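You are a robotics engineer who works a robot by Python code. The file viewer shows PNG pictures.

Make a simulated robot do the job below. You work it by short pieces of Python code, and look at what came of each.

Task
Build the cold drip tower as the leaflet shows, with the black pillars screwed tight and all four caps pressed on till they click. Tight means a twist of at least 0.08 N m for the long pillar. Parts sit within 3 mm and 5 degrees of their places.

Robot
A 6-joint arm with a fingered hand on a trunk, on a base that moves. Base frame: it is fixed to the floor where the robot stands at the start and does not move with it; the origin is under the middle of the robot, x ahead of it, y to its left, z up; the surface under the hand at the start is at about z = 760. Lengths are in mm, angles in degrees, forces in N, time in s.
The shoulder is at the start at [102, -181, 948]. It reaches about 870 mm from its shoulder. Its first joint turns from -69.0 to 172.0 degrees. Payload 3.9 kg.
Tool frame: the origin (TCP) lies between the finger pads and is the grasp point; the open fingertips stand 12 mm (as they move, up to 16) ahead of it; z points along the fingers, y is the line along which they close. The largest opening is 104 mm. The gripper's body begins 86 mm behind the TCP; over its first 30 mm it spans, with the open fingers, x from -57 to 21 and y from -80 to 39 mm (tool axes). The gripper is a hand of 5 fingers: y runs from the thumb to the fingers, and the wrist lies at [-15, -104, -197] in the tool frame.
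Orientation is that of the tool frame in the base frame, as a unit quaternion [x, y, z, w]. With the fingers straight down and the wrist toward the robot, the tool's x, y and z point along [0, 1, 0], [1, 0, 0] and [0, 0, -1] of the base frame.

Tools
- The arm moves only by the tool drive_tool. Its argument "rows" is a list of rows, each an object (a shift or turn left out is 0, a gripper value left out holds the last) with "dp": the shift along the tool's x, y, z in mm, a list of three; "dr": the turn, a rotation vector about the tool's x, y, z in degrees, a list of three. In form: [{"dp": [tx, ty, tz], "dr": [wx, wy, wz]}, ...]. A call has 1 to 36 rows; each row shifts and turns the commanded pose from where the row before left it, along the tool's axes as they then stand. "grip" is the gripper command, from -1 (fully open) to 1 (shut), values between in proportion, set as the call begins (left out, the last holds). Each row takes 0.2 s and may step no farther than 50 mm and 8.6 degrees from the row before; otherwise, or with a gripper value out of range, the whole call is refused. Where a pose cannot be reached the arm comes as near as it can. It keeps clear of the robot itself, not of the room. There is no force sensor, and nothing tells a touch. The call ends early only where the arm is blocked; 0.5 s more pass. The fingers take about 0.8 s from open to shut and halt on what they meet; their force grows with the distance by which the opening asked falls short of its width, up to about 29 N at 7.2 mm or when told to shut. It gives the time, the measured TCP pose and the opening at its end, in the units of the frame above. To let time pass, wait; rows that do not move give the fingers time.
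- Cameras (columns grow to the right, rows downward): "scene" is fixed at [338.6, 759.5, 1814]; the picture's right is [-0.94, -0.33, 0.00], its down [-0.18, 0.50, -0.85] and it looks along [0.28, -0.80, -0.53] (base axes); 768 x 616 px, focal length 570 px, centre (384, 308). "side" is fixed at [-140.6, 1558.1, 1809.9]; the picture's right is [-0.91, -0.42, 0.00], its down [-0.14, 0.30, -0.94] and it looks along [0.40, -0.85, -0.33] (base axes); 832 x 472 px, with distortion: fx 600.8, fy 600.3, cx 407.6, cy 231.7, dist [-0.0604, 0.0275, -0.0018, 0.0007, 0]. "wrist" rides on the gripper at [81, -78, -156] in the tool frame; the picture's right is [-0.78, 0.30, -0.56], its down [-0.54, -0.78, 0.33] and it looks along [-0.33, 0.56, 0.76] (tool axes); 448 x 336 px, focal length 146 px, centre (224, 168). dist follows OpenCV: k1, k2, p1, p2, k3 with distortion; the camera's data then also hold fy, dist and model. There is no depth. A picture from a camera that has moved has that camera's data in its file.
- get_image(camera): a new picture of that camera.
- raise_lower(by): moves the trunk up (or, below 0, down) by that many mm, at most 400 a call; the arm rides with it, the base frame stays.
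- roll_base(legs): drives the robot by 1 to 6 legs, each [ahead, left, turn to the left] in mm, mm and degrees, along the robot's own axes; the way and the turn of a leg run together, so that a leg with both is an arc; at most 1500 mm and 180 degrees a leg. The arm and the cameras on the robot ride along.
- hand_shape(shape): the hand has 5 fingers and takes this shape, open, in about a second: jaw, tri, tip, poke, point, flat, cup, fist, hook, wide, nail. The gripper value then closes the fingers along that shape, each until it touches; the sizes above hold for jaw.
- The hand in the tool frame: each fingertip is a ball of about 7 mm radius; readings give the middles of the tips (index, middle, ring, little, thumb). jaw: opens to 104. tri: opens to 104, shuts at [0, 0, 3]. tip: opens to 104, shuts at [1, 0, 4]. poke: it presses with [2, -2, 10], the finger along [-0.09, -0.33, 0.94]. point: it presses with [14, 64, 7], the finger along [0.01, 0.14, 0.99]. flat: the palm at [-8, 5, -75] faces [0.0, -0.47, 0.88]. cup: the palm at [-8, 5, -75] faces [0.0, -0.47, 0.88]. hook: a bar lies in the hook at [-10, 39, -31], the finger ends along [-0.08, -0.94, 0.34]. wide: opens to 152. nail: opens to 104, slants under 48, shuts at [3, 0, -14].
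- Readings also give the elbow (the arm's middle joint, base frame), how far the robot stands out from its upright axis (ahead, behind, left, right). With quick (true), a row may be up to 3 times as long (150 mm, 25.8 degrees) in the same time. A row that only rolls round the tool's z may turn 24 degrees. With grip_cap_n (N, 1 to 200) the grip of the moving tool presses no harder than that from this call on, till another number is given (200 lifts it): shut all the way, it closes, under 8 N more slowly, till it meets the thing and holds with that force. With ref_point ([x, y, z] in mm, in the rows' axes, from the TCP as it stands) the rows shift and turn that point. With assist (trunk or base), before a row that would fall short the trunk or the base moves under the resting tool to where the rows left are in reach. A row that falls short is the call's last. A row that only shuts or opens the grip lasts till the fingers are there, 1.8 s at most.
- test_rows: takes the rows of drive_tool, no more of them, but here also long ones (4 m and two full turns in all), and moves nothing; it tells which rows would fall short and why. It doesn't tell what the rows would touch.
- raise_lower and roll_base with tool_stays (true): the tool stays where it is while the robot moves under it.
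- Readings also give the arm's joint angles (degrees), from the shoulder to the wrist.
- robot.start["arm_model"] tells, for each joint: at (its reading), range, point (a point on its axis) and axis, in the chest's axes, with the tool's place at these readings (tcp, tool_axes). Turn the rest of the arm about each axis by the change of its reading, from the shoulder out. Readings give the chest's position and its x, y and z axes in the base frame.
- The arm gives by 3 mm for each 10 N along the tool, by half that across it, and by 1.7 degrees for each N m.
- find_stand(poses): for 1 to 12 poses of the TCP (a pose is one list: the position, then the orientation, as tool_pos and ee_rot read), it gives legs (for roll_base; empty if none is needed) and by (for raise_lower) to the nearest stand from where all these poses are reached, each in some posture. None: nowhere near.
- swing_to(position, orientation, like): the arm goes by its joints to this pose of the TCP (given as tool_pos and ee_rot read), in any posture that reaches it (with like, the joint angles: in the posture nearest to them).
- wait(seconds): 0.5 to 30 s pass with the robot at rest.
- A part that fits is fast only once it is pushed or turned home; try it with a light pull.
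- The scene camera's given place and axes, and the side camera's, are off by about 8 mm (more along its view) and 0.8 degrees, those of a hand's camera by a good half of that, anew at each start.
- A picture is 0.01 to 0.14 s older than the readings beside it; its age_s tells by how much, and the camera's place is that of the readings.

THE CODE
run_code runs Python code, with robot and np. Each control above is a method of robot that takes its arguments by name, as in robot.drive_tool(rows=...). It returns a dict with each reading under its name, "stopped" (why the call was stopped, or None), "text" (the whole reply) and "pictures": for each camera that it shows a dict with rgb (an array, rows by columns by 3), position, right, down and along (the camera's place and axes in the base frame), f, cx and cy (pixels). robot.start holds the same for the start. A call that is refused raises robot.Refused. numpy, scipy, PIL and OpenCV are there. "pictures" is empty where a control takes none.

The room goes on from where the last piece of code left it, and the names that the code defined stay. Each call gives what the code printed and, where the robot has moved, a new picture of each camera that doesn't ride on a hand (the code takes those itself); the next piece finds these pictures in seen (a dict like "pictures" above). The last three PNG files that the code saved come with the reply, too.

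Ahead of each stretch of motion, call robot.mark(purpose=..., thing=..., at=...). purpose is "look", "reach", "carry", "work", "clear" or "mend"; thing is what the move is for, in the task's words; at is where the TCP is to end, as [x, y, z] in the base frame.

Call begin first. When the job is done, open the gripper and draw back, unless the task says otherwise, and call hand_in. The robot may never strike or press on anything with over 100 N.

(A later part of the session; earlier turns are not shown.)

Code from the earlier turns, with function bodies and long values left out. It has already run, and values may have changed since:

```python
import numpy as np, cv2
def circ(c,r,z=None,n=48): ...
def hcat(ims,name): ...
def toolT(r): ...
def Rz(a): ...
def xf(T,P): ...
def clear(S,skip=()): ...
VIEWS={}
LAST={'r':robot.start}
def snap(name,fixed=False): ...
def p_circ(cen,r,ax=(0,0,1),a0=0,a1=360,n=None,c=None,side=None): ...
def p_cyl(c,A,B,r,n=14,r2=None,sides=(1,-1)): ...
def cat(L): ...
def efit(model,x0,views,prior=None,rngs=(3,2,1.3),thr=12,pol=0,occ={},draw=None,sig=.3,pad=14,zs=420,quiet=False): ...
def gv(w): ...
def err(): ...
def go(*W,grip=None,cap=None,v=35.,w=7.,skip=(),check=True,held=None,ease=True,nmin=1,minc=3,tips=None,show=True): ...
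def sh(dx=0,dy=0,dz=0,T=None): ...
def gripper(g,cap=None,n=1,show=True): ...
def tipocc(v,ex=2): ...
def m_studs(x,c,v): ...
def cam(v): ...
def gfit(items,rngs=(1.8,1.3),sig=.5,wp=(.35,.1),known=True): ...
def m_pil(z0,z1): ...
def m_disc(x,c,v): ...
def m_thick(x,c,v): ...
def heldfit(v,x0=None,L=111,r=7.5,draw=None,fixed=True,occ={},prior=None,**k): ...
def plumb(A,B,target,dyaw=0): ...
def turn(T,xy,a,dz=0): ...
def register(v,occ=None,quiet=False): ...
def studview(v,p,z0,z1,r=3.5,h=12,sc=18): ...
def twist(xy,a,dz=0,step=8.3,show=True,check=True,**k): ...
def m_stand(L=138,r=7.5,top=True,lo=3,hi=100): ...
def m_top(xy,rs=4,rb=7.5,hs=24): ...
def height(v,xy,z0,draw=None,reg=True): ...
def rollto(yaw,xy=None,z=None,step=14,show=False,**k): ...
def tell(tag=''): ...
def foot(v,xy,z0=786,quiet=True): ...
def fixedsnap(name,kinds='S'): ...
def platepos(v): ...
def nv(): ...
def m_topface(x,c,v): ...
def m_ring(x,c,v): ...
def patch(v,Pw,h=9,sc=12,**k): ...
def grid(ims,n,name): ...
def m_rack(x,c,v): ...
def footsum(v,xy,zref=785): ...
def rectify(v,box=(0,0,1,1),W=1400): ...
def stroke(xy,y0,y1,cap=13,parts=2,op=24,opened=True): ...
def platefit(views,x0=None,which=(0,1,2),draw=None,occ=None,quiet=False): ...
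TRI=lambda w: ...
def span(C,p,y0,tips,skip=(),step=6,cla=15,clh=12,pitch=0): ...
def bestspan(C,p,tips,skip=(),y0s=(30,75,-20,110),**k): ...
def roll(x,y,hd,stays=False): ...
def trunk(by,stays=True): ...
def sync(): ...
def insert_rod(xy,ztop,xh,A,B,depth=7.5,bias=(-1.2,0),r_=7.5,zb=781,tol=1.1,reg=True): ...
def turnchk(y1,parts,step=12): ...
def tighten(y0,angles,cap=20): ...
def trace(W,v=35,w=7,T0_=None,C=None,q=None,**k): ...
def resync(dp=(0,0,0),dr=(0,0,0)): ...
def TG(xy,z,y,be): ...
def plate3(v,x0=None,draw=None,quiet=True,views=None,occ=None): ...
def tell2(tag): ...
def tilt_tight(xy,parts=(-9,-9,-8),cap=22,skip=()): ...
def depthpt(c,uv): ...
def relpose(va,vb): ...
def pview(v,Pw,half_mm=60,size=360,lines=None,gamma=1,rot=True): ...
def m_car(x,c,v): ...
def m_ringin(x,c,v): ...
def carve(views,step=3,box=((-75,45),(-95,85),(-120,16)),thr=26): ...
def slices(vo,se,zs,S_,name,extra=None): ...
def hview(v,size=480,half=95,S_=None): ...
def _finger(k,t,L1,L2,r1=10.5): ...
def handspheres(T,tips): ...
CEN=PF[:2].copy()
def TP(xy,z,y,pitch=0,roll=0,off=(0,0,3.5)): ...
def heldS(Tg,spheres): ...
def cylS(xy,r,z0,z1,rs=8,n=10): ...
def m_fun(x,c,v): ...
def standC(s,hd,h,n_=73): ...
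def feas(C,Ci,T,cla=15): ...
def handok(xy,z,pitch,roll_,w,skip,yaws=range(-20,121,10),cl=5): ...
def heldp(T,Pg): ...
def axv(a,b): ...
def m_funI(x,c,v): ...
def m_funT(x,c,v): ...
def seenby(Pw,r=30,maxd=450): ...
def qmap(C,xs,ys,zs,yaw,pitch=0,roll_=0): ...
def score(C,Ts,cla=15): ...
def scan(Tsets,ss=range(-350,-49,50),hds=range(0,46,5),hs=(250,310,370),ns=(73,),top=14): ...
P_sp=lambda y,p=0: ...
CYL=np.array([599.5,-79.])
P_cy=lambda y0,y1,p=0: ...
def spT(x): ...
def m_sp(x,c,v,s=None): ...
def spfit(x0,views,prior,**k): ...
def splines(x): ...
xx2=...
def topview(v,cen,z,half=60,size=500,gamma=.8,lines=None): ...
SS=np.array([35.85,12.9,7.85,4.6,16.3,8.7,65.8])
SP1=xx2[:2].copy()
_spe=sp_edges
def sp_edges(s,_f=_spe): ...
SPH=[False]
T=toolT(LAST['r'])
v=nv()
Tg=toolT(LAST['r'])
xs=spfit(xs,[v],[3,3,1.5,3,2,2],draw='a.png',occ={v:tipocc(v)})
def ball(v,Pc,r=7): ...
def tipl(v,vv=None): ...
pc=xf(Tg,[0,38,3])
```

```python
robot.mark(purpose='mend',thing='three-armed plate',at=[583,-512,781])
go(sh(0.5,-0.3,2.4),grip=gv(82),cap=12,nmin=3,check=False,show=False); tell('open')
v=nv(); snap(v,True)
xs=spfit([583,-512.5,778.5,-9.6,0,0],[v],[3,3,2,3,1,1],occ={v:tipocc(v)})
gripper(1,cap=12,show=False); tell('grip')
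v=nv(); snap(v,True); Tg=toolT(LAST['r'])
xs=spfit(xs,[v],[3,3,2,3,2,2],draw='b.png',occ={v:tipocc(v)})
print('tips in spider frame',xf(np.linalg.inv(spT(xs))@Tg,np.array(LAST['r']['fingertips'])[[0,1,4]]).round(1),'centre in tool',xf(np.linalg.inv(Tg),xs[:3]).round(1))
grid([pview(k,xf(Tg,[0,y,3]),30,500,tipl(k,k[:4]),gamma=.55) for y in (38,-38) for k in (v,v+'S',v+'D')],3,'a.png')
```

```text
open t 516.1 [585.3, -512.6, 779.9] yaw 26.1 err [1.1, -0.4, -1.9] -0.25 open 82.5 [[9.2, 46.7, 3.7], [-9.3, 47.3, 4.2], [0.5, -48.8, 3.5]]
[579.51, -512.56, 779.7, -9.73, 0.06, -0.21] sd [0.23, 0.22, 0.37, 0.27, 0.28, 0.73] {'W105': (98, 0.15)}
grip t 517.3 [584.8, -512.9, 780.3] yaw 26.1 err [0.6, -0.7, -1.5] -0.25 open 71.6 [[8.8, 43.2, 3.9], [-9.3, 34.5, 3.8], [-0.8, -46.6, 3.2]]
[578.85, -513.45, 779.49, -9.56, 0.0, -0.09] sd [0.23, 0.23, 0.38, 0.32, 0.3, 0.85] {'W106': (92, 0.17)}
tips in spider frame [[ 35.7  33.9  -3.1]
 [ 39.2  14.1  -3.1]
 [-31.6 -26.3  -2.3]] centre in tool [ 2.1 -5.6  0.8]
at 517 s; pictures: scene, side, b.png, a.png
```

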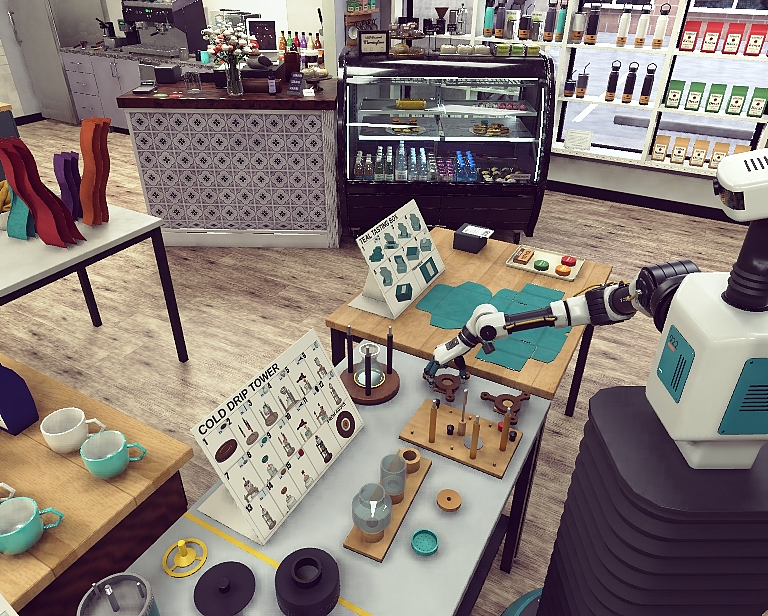

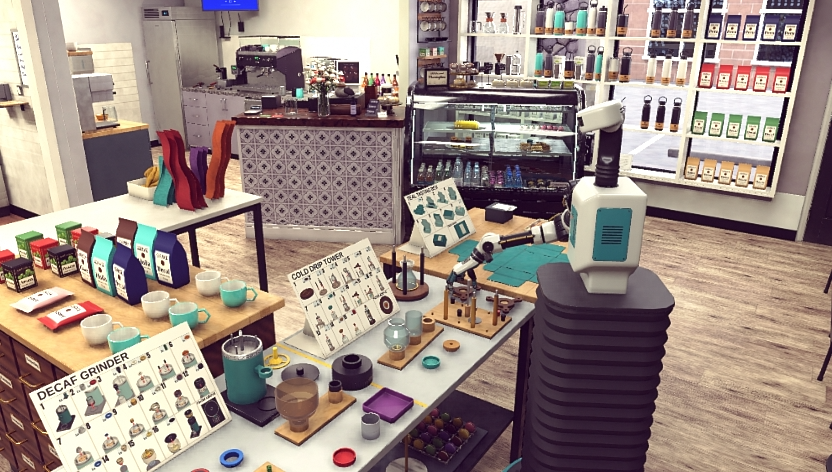

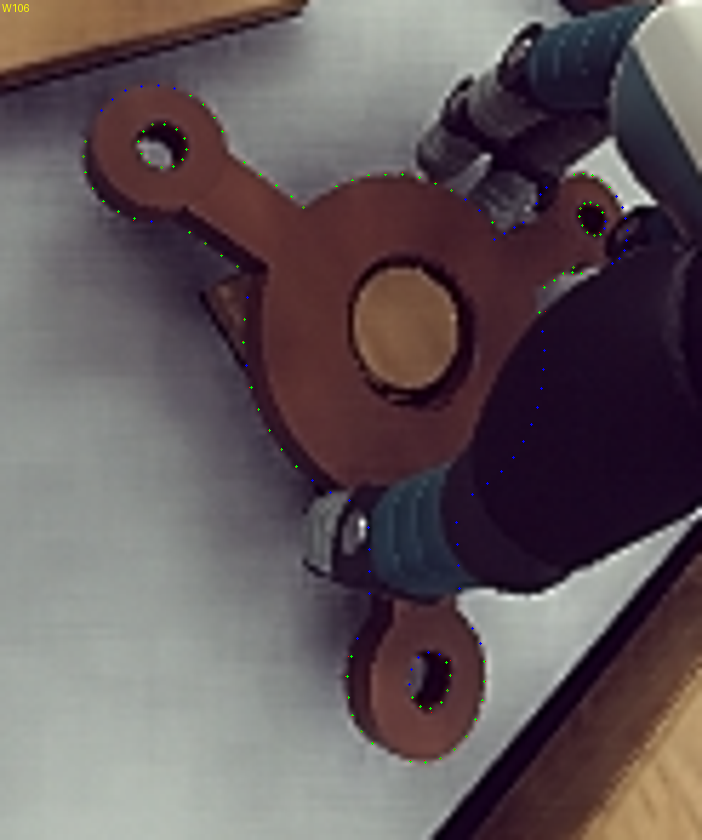

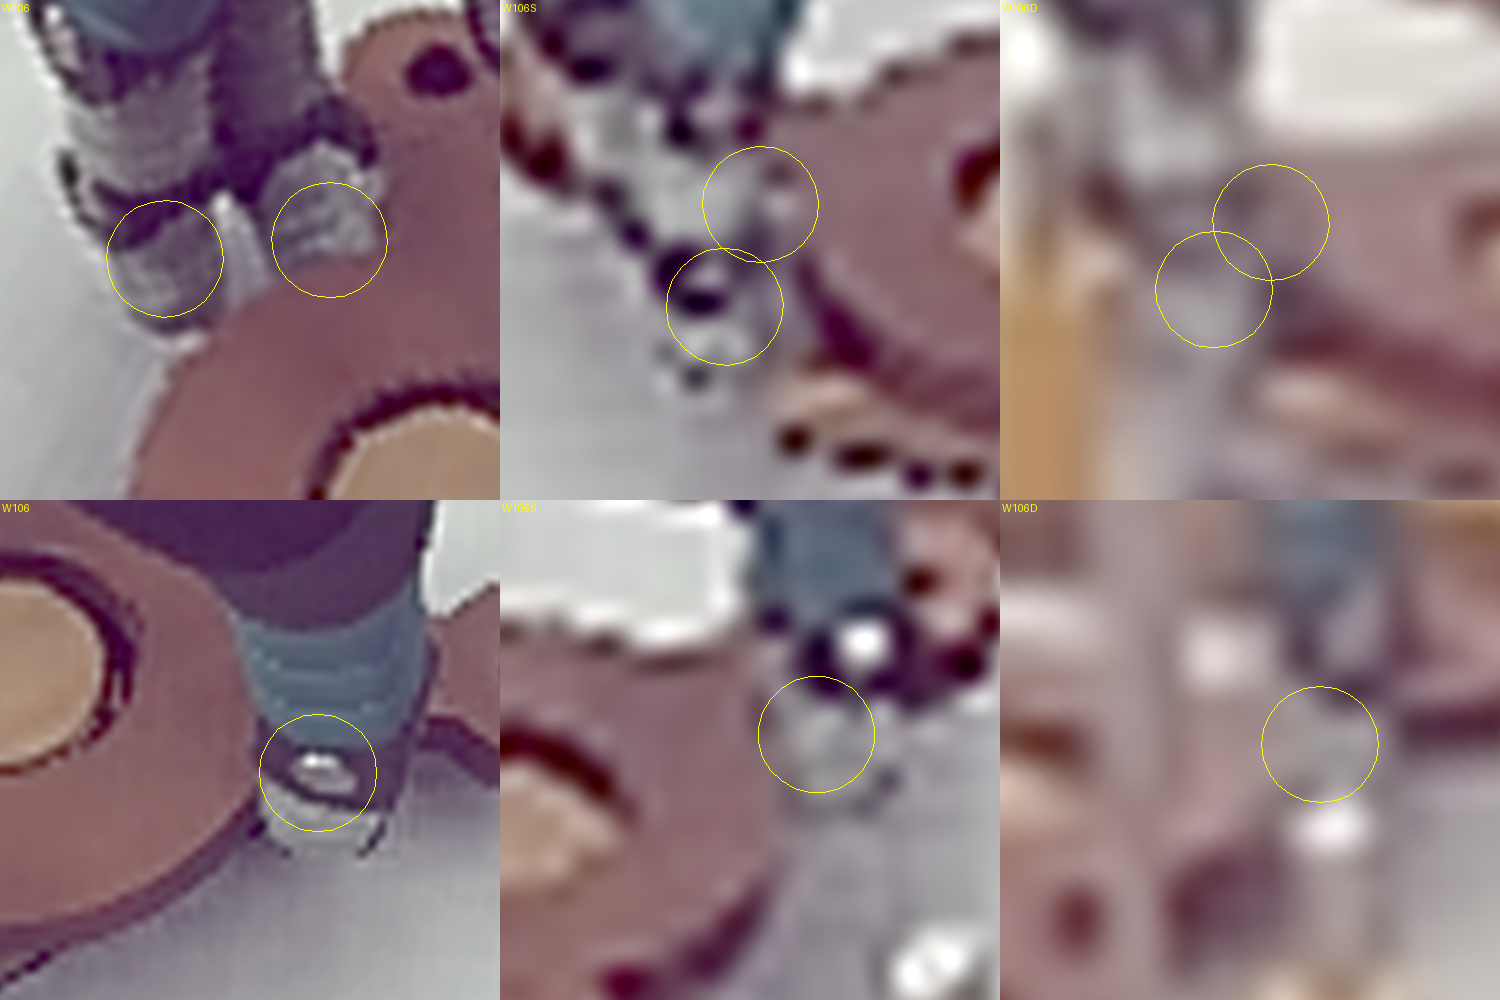

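```python
robot.mark(purpose='carry',thing='three-armed plate',at=[795,-442,928])
go(sh(dz=10),v=4,check=False,show=False); tell('lift')
v=nv(); snap(v,True); T=toolT(LAST['r'])
x_=spfit([*(xs[:3]+T[:3,3]-Tg[:3,3]),*xs[3:]],[v],[3,3,3,3,4,4],draw='b.png',occ={v:tipocc(v)})
grid([pview(k,[*SP1,775],60,500,gamma=.7) for k in ('W106','W106S','W106D',v,v+'S',v+'D')],3,'a.png')
```

```text
lift t 518.4 [584.0, -511.6, 789.9] yaw 26.1 err [-0.2, 0.6, -1.9] -0.25 open 63.3 [[8.8, 36.8, 4.0], [-8.3, 35.0, 4.4], [1.2, -43.0, 2.5]]
[581.81, -512.02, 789.41, -9.66, 0.56, -0.42] sd [0.25, 0.21, 0.38, 0.3, 0.28, 0.85] {'W107': (95, 0.18)}
at 518 s; pictures: scene, side, b.png, a.png
```

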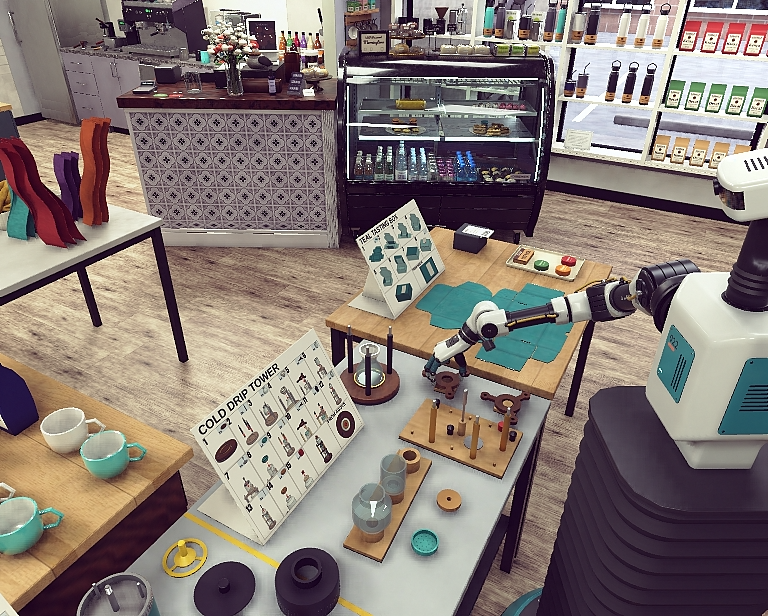

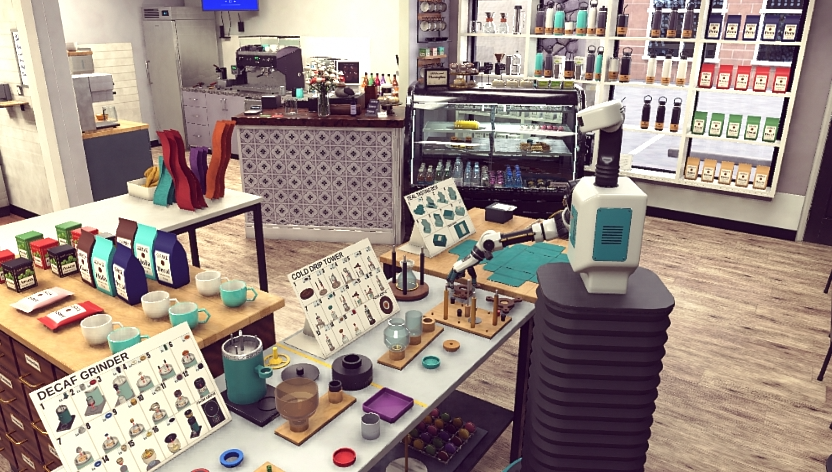

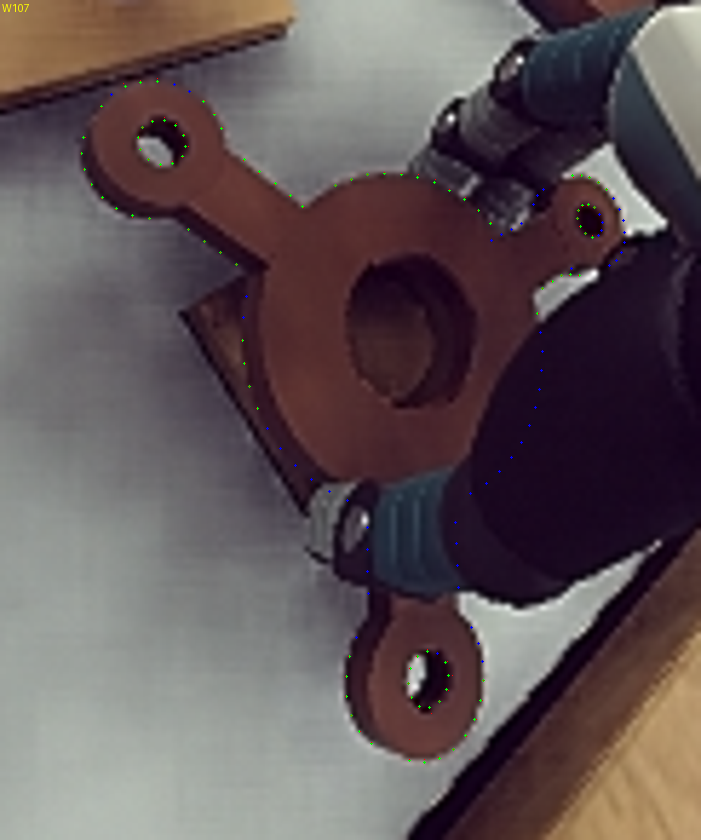

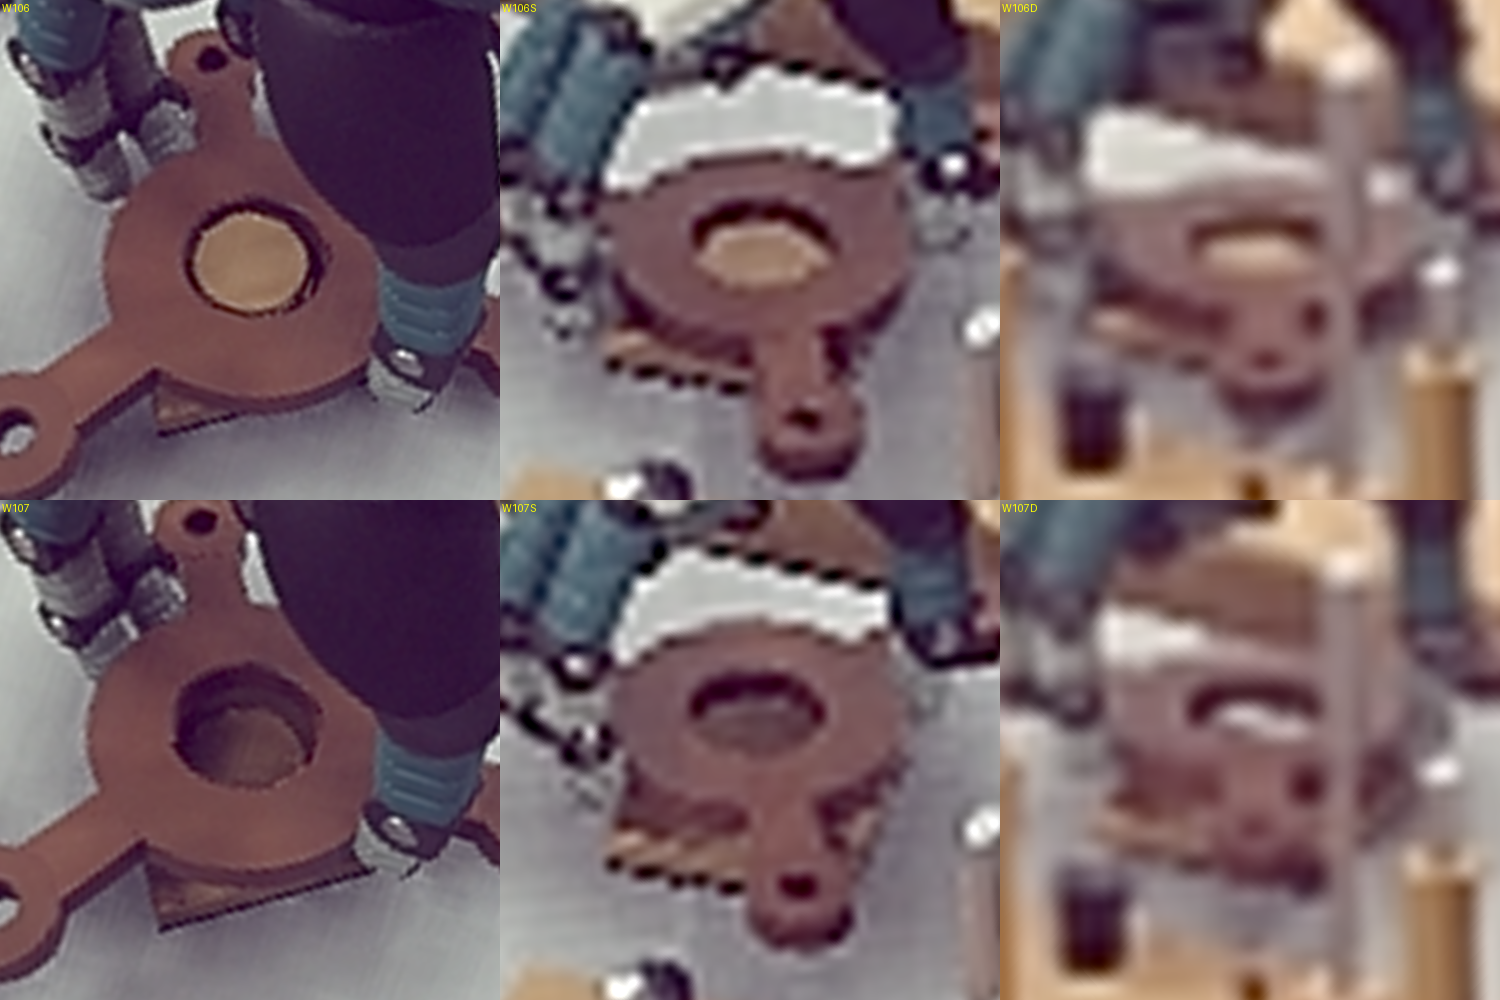

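```python
Tg=T.copy(); xs=x_.copy(); SinT=np.linalg.inv(Tg)@spT(xs)
def spS(x):
    P=[[0,0,-4.5,5]]
    for k in range(3):
        for u in (45,58,65,72): P.append([*(Rz(120*k)@[u,0,-4.5]),7])
        for sg in (1,-1): P.append([*(Rz(120*k)@[65,6*sg,-4.5]),7])
    for a in range(0,360,30): P.append([*(Rz(a)@[30,0,-4.5]),6])
    P=np.array(P,float); P[:,:3]=xf(spT(x),P[:,:3]); return P
HS=heldS(Tg,spS(xs))
def forsp(xy,z,a): return spT([*xy,z,a,0,0])@np.linalg.inv(SinT)
W=[forsp(SP1+[4,1],830,-10),forsp((625,-497),905,-10.5),forsp((690,-477),970,-11.5),forsp((760,-453),972,-12.3),forsp(CEN,962,-12.3)]
trace(W,held=HS)
go(*W,held=HS,v=35)
v=nv(); snap(v,True); T=toolT(LAST['r'])
def spx(M): 
    up=M[:3,2]; a=np.degrees(np.arctan2(M[1,0],M[0,0])); return np.r_[M[:3,3],a,np.degrees(up[0]),np.degrees(up[1])]
x0=spx(T@SinT); print(x0.round(2)); SPH[0]=True
xr=spfit(x0,[v],[3,3,3,3,4,4],occ={v:tipocc(v)},draw='b.png')
hcat([pview(k,[*CEN,945],95,520,gamma=.8) for k in (v,v+'S',v+'D')],'a.png')
```

```text
sim: n 11 ik True margin 42 elbow 45 arm 163 pBs hand 25 pBs held 7 pAs qend [53.0, 34.0, 0.0, 45.0, 38.0, -68.0, -29.0]
   [(57, 88, -37), (67, 95, -37), (66, 94, -49), (54, 86, -67), (40, 66, -73), (33, 44, -68)]
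sim: n 11 ik True margin 42 elbow 45 arm 163 pBs hand 25 pBs held 7 pAs qend [53.0, 34.0, 0.0, 45.0, 38.0, -68.0, -29.0]
t 521.8 pos [798.8, -443.1, 958.9] ypr [23.5, 0.3, 0.2] err [1.1, -1.3, -3.6] [0.4, 0.0, -0.0] open 63.2
[ 796.6 -443.4  958.4  -12.3    0.    -0.4]
[795.24, -441.66, 958.14, -12.47, 0.24, 0.04] sd [0.17, 0.16, 0.28, 0.26, 0.25, 0.63] {'W108': (128, 0.18)}
at 522 s; pictures: scene, side, b.png, a.png
```

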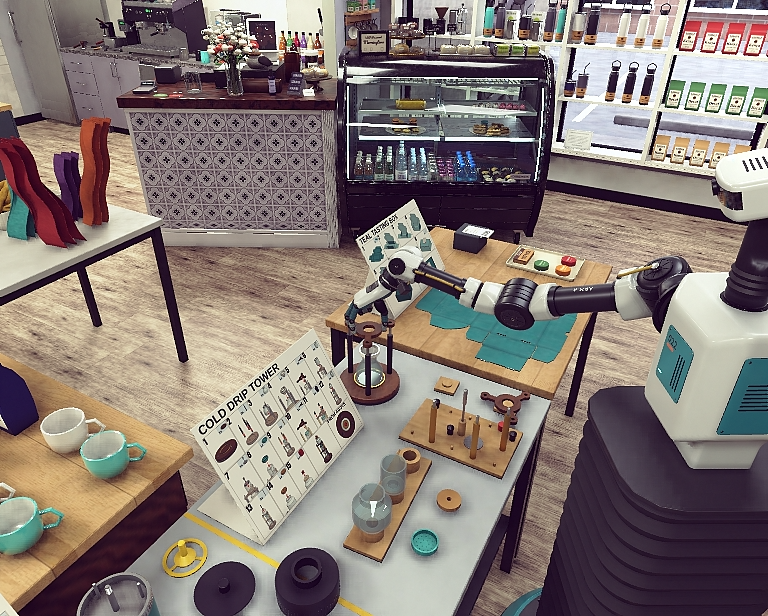

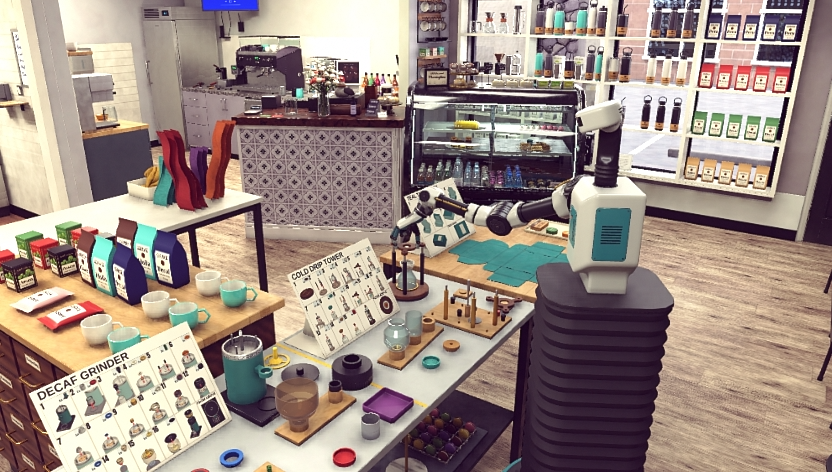

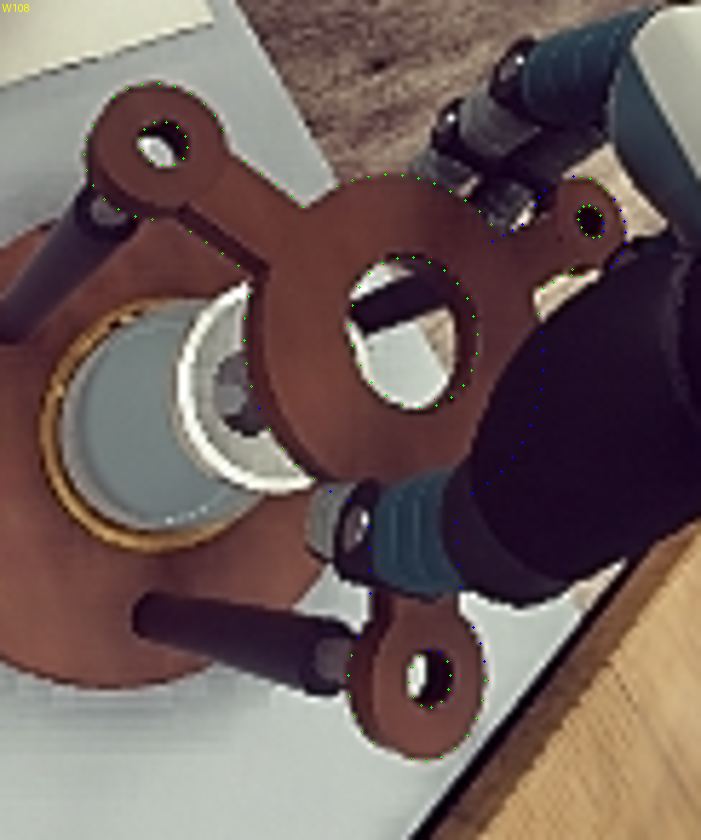

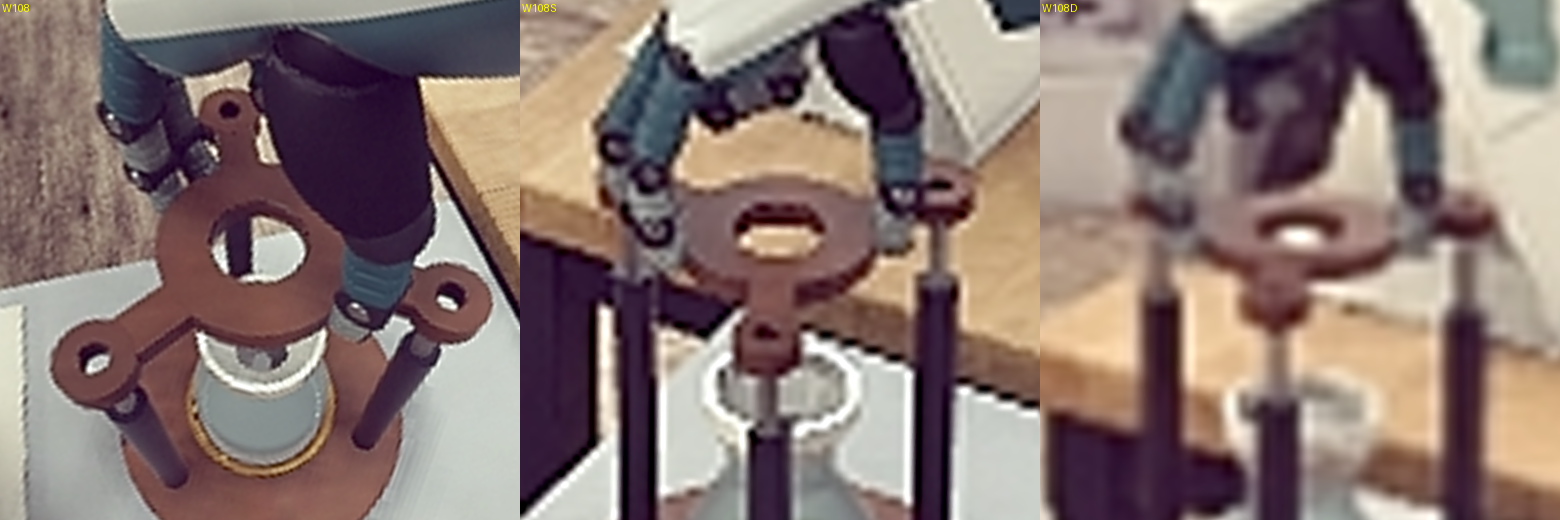

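```python
def spocc(x,ex=2):
    P=[]
    for a in range(0,360,20): P.append([*(Rz(a)@[26,0,-4.5]),11])
    for k in range(3):
        for u in (42,50): P.append([*(Rz(120*k)@[u,0,-4.5]),9.5])
        P.append([*(Rz(120*k)@[65.8,0,-4.5]),14])
    P=np.array(P,float); P[:,:3]=xf(spT(x),P[:,:3]); P[:,3]+=ex; return P
def m_tow(x,c,v,ztop=919,which=(0,1,2),plate=True):
    """x: cx,cy (at plate top), dz, angle, tiltx, tilty, R"""
    M=spT([x[0],x[1],781+x[2],x[3],x[4],x[5]]); up=M[:3,2]; L=[]
    if plate: L+=[p_circ(xf(M,[0,0,-2.1]),87.7,up,c=c,side='far',a1=95,n=40),p_circ(xf(M,[0,0,-23.1]),87.7,up,c=c,side='near',a1=75,n=30)]
    for k in which:
        p=Rz(120*k)@[x[6],0,0]; L+=[p_cyl(c,xf(M,p+[0,0,5]),xf(M,p+[0,0,ztop-781-2]),7.5,26)]
    return L
oc=np.vstack([tipocc(v),spocc(xr),[[*CEN,820,42],[*CEN,800,46],[*CEN,880,32]]])
xt=efit(m_tow,[*CEN,0,-12.3,0,0,65.4],[v],prior=[4,4,1.5,2,.25,.25,.4],pol=1,occ={v:oc},draw='a.png')
def studs(xt,z=943): M=spT([xt[0],xt[1],781+xt[2],xt[3],xt[4],xt[5]]); return np.array([xf(M,Rz(120*k)@[xt[6],0,z-781]) for k in range(3)])
def eyes(x,dz=-8.7): return np.array([xf(spT(x),Rz(120*k)@[SS[6],0,dz]) for k in range(3)])
print(studs(xt).round(1)); print((eyes(xr)-studs(xt)).round(1))
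# the same in the scene picture
xts=efit(m_tow,[*CEN,0,-12.3,0,0,65.4],[v+'S'],prior=[2,2,1,2,.25,.25,.4],pol=1,occ={v+'S':oc[-40:]},draw='b.png')
xrs=spfit(xr,[v+'S'],[2,2,1,2,.5,.5],occ={v+'S':tipocc(v)},draw='c.png')
d=(eyes(xrs)-studs(xts)); print((d[:,:2]@np.array([0.94,0.33])).round(1), ((eyes(xr)-studs(xt))[:,:2]@np.array([0.94,0.33])).round(1))
```

```text
[794.33, -442.14, 18.38, -12.36, -0.1, 0.12, 65.28] sd [0.2, 0.2, 2.37, 0.29, 0.2, 0.15, 0.28] {'W108': (132, 0.19)}
[[ 857.8 -455.8  961.5]
 [ 774.3 -379.6  961.2]
 [ 750.1 -490.   961.4]]
[[  1.6  -0.1 -12.3]
 [  1.1   0.7 -11.7]
 [  0.7  -0.2 -11.7]]
[795.42, -441.65, 0.37, -12.25, -0.05, 0.09, 65.88] sd [0.59, 1.51, 1.3, 0.16, 0.17, 0.28, 0.21] {'W108S': (196, 0.09)}
[795.65, -441.45, 958.54, -12.93, 0.19, 0.55] sd [0.7, 1.79, 1.28, 0.41, 0.53, 0.4] {'W108S': (112, 0.17)}
[-0.2  1.1 -0. ] [1.5 1.3 0.6]
at 522 s; pictures: a.png, b.png, c.png
```

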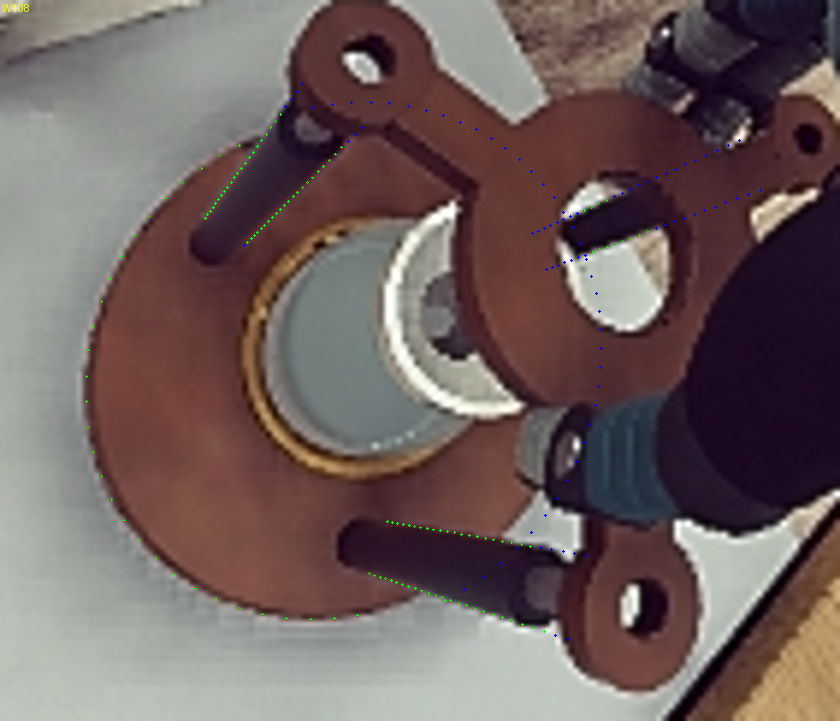

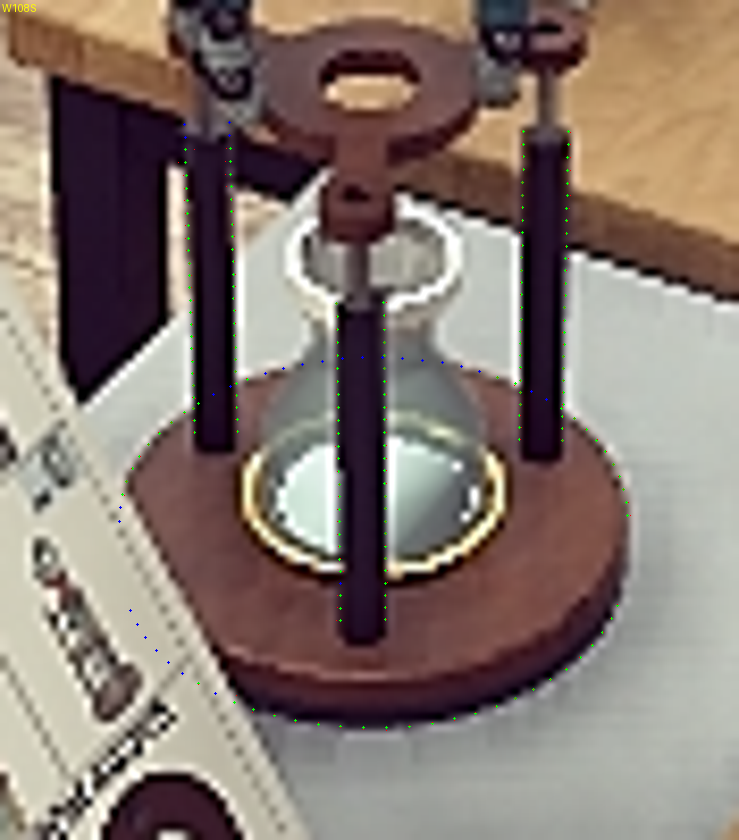

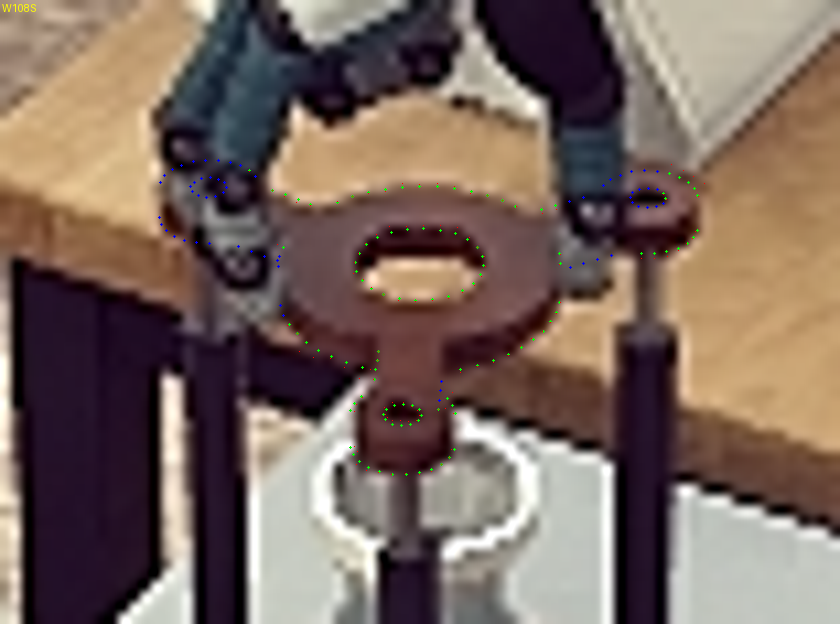

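```python
def towfit(v,oc,x0=None,draw=None,**k):
    x0=[*CEN,-12.3,0,0] if x0 is None else x0
    f=lambda x:[x[0],x[1],0,x[2],x[3],x[4],65.85]
    x=efit(lambda x,c,v_: m_tow(f(x),c,v_,**k),x0,[v],prior=[4,4,2,.2,.2],pol=1,occ={v:oc},draw=draw); return np.array(f(x))
xt=towfit(v,oc,draw='a.png')
print(studs(xt).round(1)); print((eyes(xr)-studs(xt)).round(1))
L=[circ(p,4,n=16) for p in studs(xt,919)]+[circ(p,7.5,n=16) for p in studs(xt,919)]+[(circ(p,4,n=16),(255,0,0)) for p in studs(xt)]+[(circ(p,4.6,n=16),(0,255,255)) for p in eyes(xr,0)]
hcat([pview(v,p,25,520,L,gamma=.6) for p in studs(xt,935)],'b.png')
```

```text
[794.86, -442.22, -12.43, 0.04, -0.04] sd [0.18, 0.24, 0.3, 0.12, 0.13] {'W108': (136, 0.19)}
[[ 859.3 -456.5  942.9]
 [ 775.1 -379.5  943.1]
 [ 750.5 -490.9  943. ]]
[[0.2 0.6 6.2]
 [0.3 0.6 6.4]
 [0.2 0.7 6.7]]
at 522 s; pictures: a.png, b.png
```

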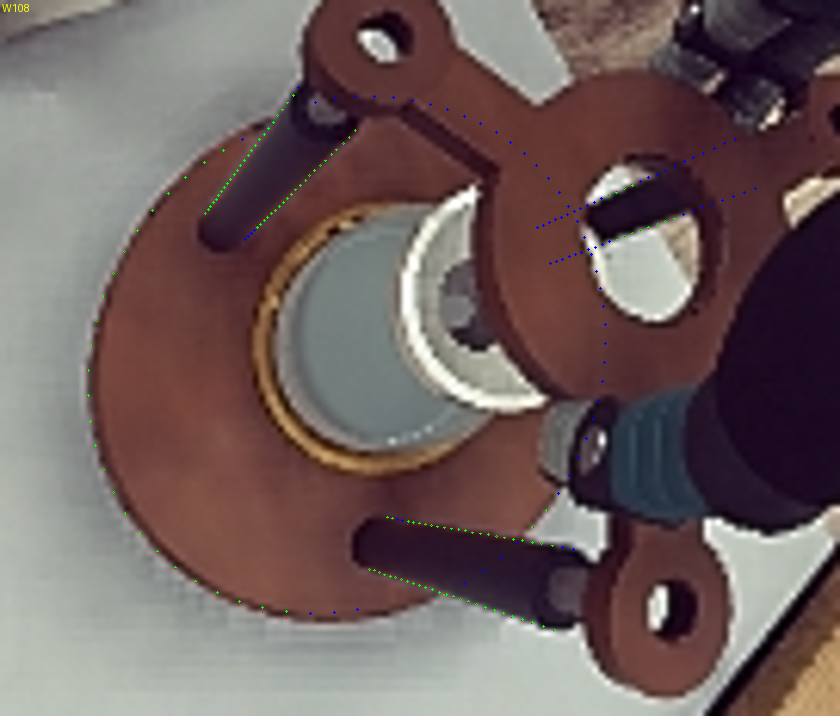

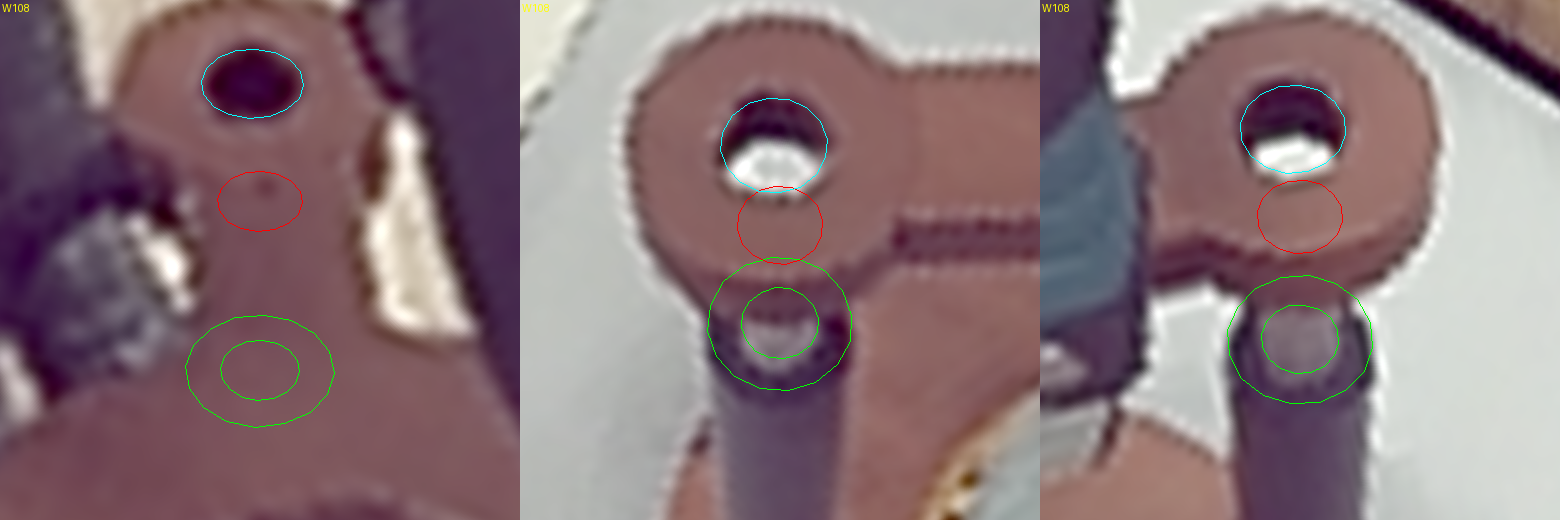

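```python
SK=('carafe','carafeb','plate','funnelT','pA','pB','pC','pAs','pBs','pCs')
print([round(clear(handspheres(sh(dz=-d),LAST['r']['fingertips']))[0],1) for d in (10,20,33)])
p0=np.array(LAST['r']['tool_pos']); e0=err()[0]
go(sh(-0.2,-0.5,-4),sh(-0.2,-0.5,-11),v=4,check=False,show=False); tell('4 in')
v=nv(); snap(v,True); T=toolT(LAST['r'])
xr2=spfit([*(xr[:3]+T[:3,3]-p0),*xr[3:]],[v],[3,3,3,3,4,4],occ={v:tipocc(v)})
xt=towfit(v,np.vstack([tipocc(v),spocc(xr2),[[*CEN,820,42],[*CEN,800,46],[*CEN,880,32]]])); print((eyes(xr2)-studs(xt)).round(1))
hcat([pview(k,[*CEN,945],95,520,gamma=.8) for k in (v,v+'S',v+'D')],'a.png')
```

```text
[np.float64(20.3), np.float64(17.3), np.float64(11.9)]
4 in t 523.3 [798.8, -443.7, 948.3] yaw 23.5 err [1.3, -1.4, -3.2] 0.00 open 63.2 [[8.8, 36.8, 4.0], [-8.3, 35.0, 4.4], [0.1, -43.4, 3.5]]
[794.79, -442.77, 948.6, -12.39, 0.18, 0.02] sd [0.17, 0.16, 0.28, 0.28, 0.29, 0.65] {'W109': (126, 0.19)}
[794.66, -442.48, -12.41, -0.04, -0.04] sd [0.18, 0.27, 0.37, 0.13, 0.16] {'W109': (120, 0.18)}
[[ 0.2 -0.1 -3.3]
 [ 0.2 -0.2 -3.1]
 [ 0.3 -0.2 -2.9]]
at 523 s; pictures: scene, side, a.png
```

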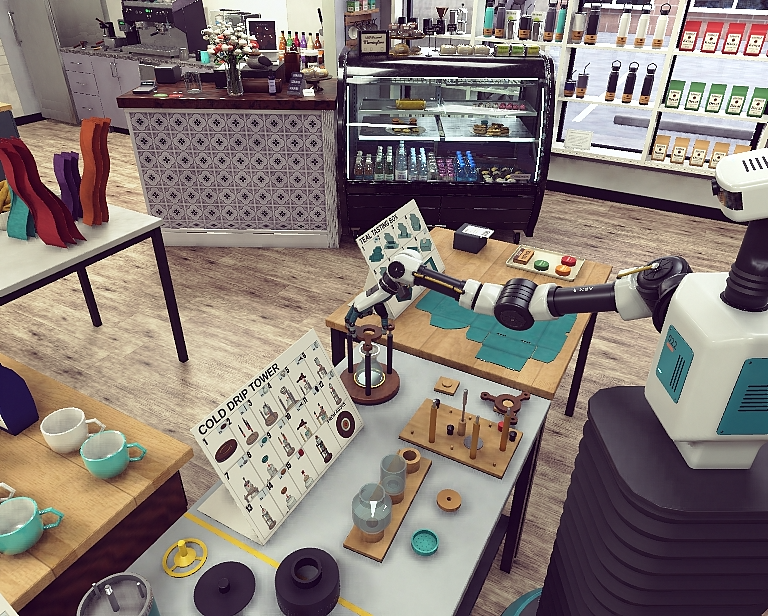

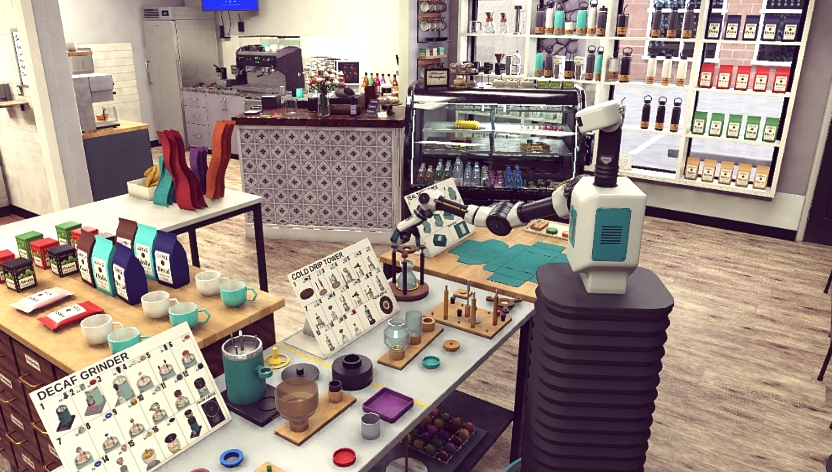

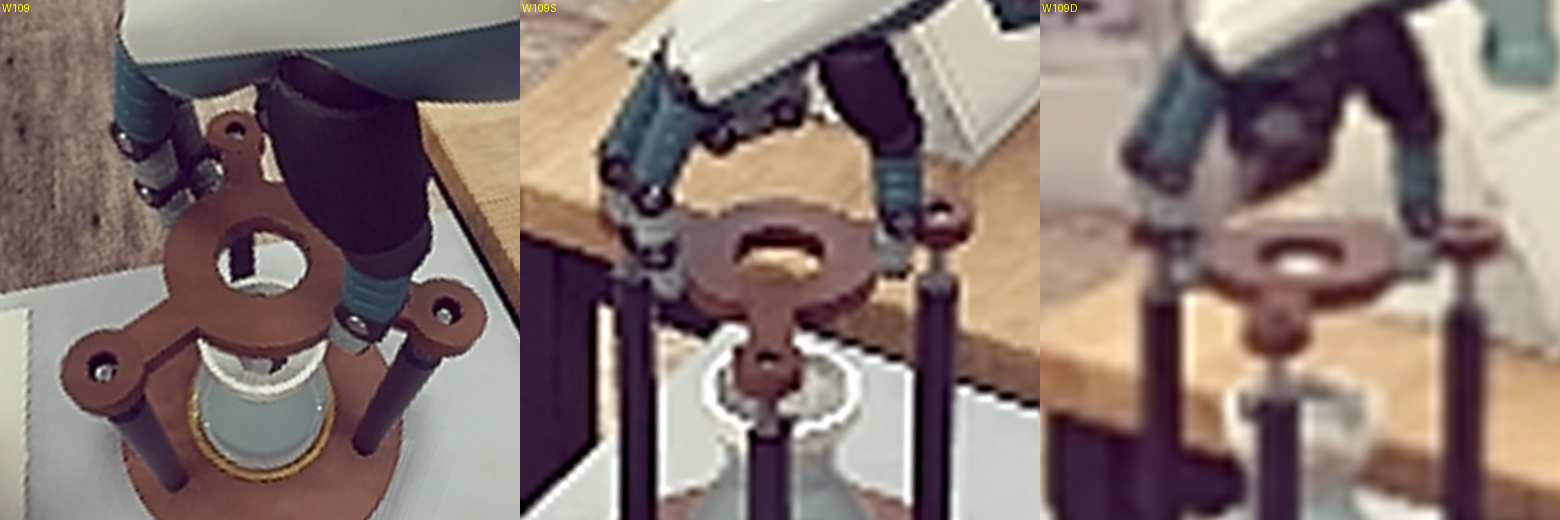

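```python
e0=err()[0][2]; p0=np.array(LAST['r']['tool_pos'])
go(sh(dz=-21.5),v=8,check=False,show=False); tell('down')
for i in range(2):
    if err()[0][2]-e0>1.2: break
    go(sh(dz=-2),v=5,check=False,show=False); tell()
v=nv(); snap(v,True); T=toolT(LAST['r'])
xr3=spfit([*(xr2[:3]+T[:3,3]-p0),*xr2[3:]],[v],[3,3,3,3,4,4],occ={v:tipocc(v)})
hcat([pview(k,[*CEN,925],95,520,gamma=.8) for k in (v,v+'S',v+'D')],'a.png')
c_=seenby([*CYL,850],30,400); print(c_)
vs=[x[0] for x in sorted(c_,key=lambda x:x[1]) if not x[4]][:5]
grid([pview(k,[*CYL,830],70,500,gamma=1) for k in vs+[v+'S']],3,'b.png')
```

```text
down t 524.5 [798.8, -443.5, 929.0] yaw 23.5 err [1.3, -1.2, -1.0] 0.00 open 63.1 [[8.8, 36.8, 4.0], [-8.3, 35.0, 4.4], [0.1, -43.4, 3.5]]
[795.15, -442.83, 927.77, -12.38, -0.18, 0.14] sd [0.2, 0.19, 0.32, 0.31, 0.33, 0.77] {'W110': (113, 0.18)}
[('W3', 383, 54, -114, ''), ('W4', 333, 48, -113, ''), ('W5', 291, 39, -113, ''), ('W6', 291, 39, -113, ''), ('W33', 375, 41, -135, ''), ('W86', 243, 40, -98, ''), ('W87', 221, 33, -98, ''), ('W95', 193, 49, -167, ''), ('W96', 161, 38, -166, '')]
at 525 s; pictures: scene, side, a.png, b.png
```

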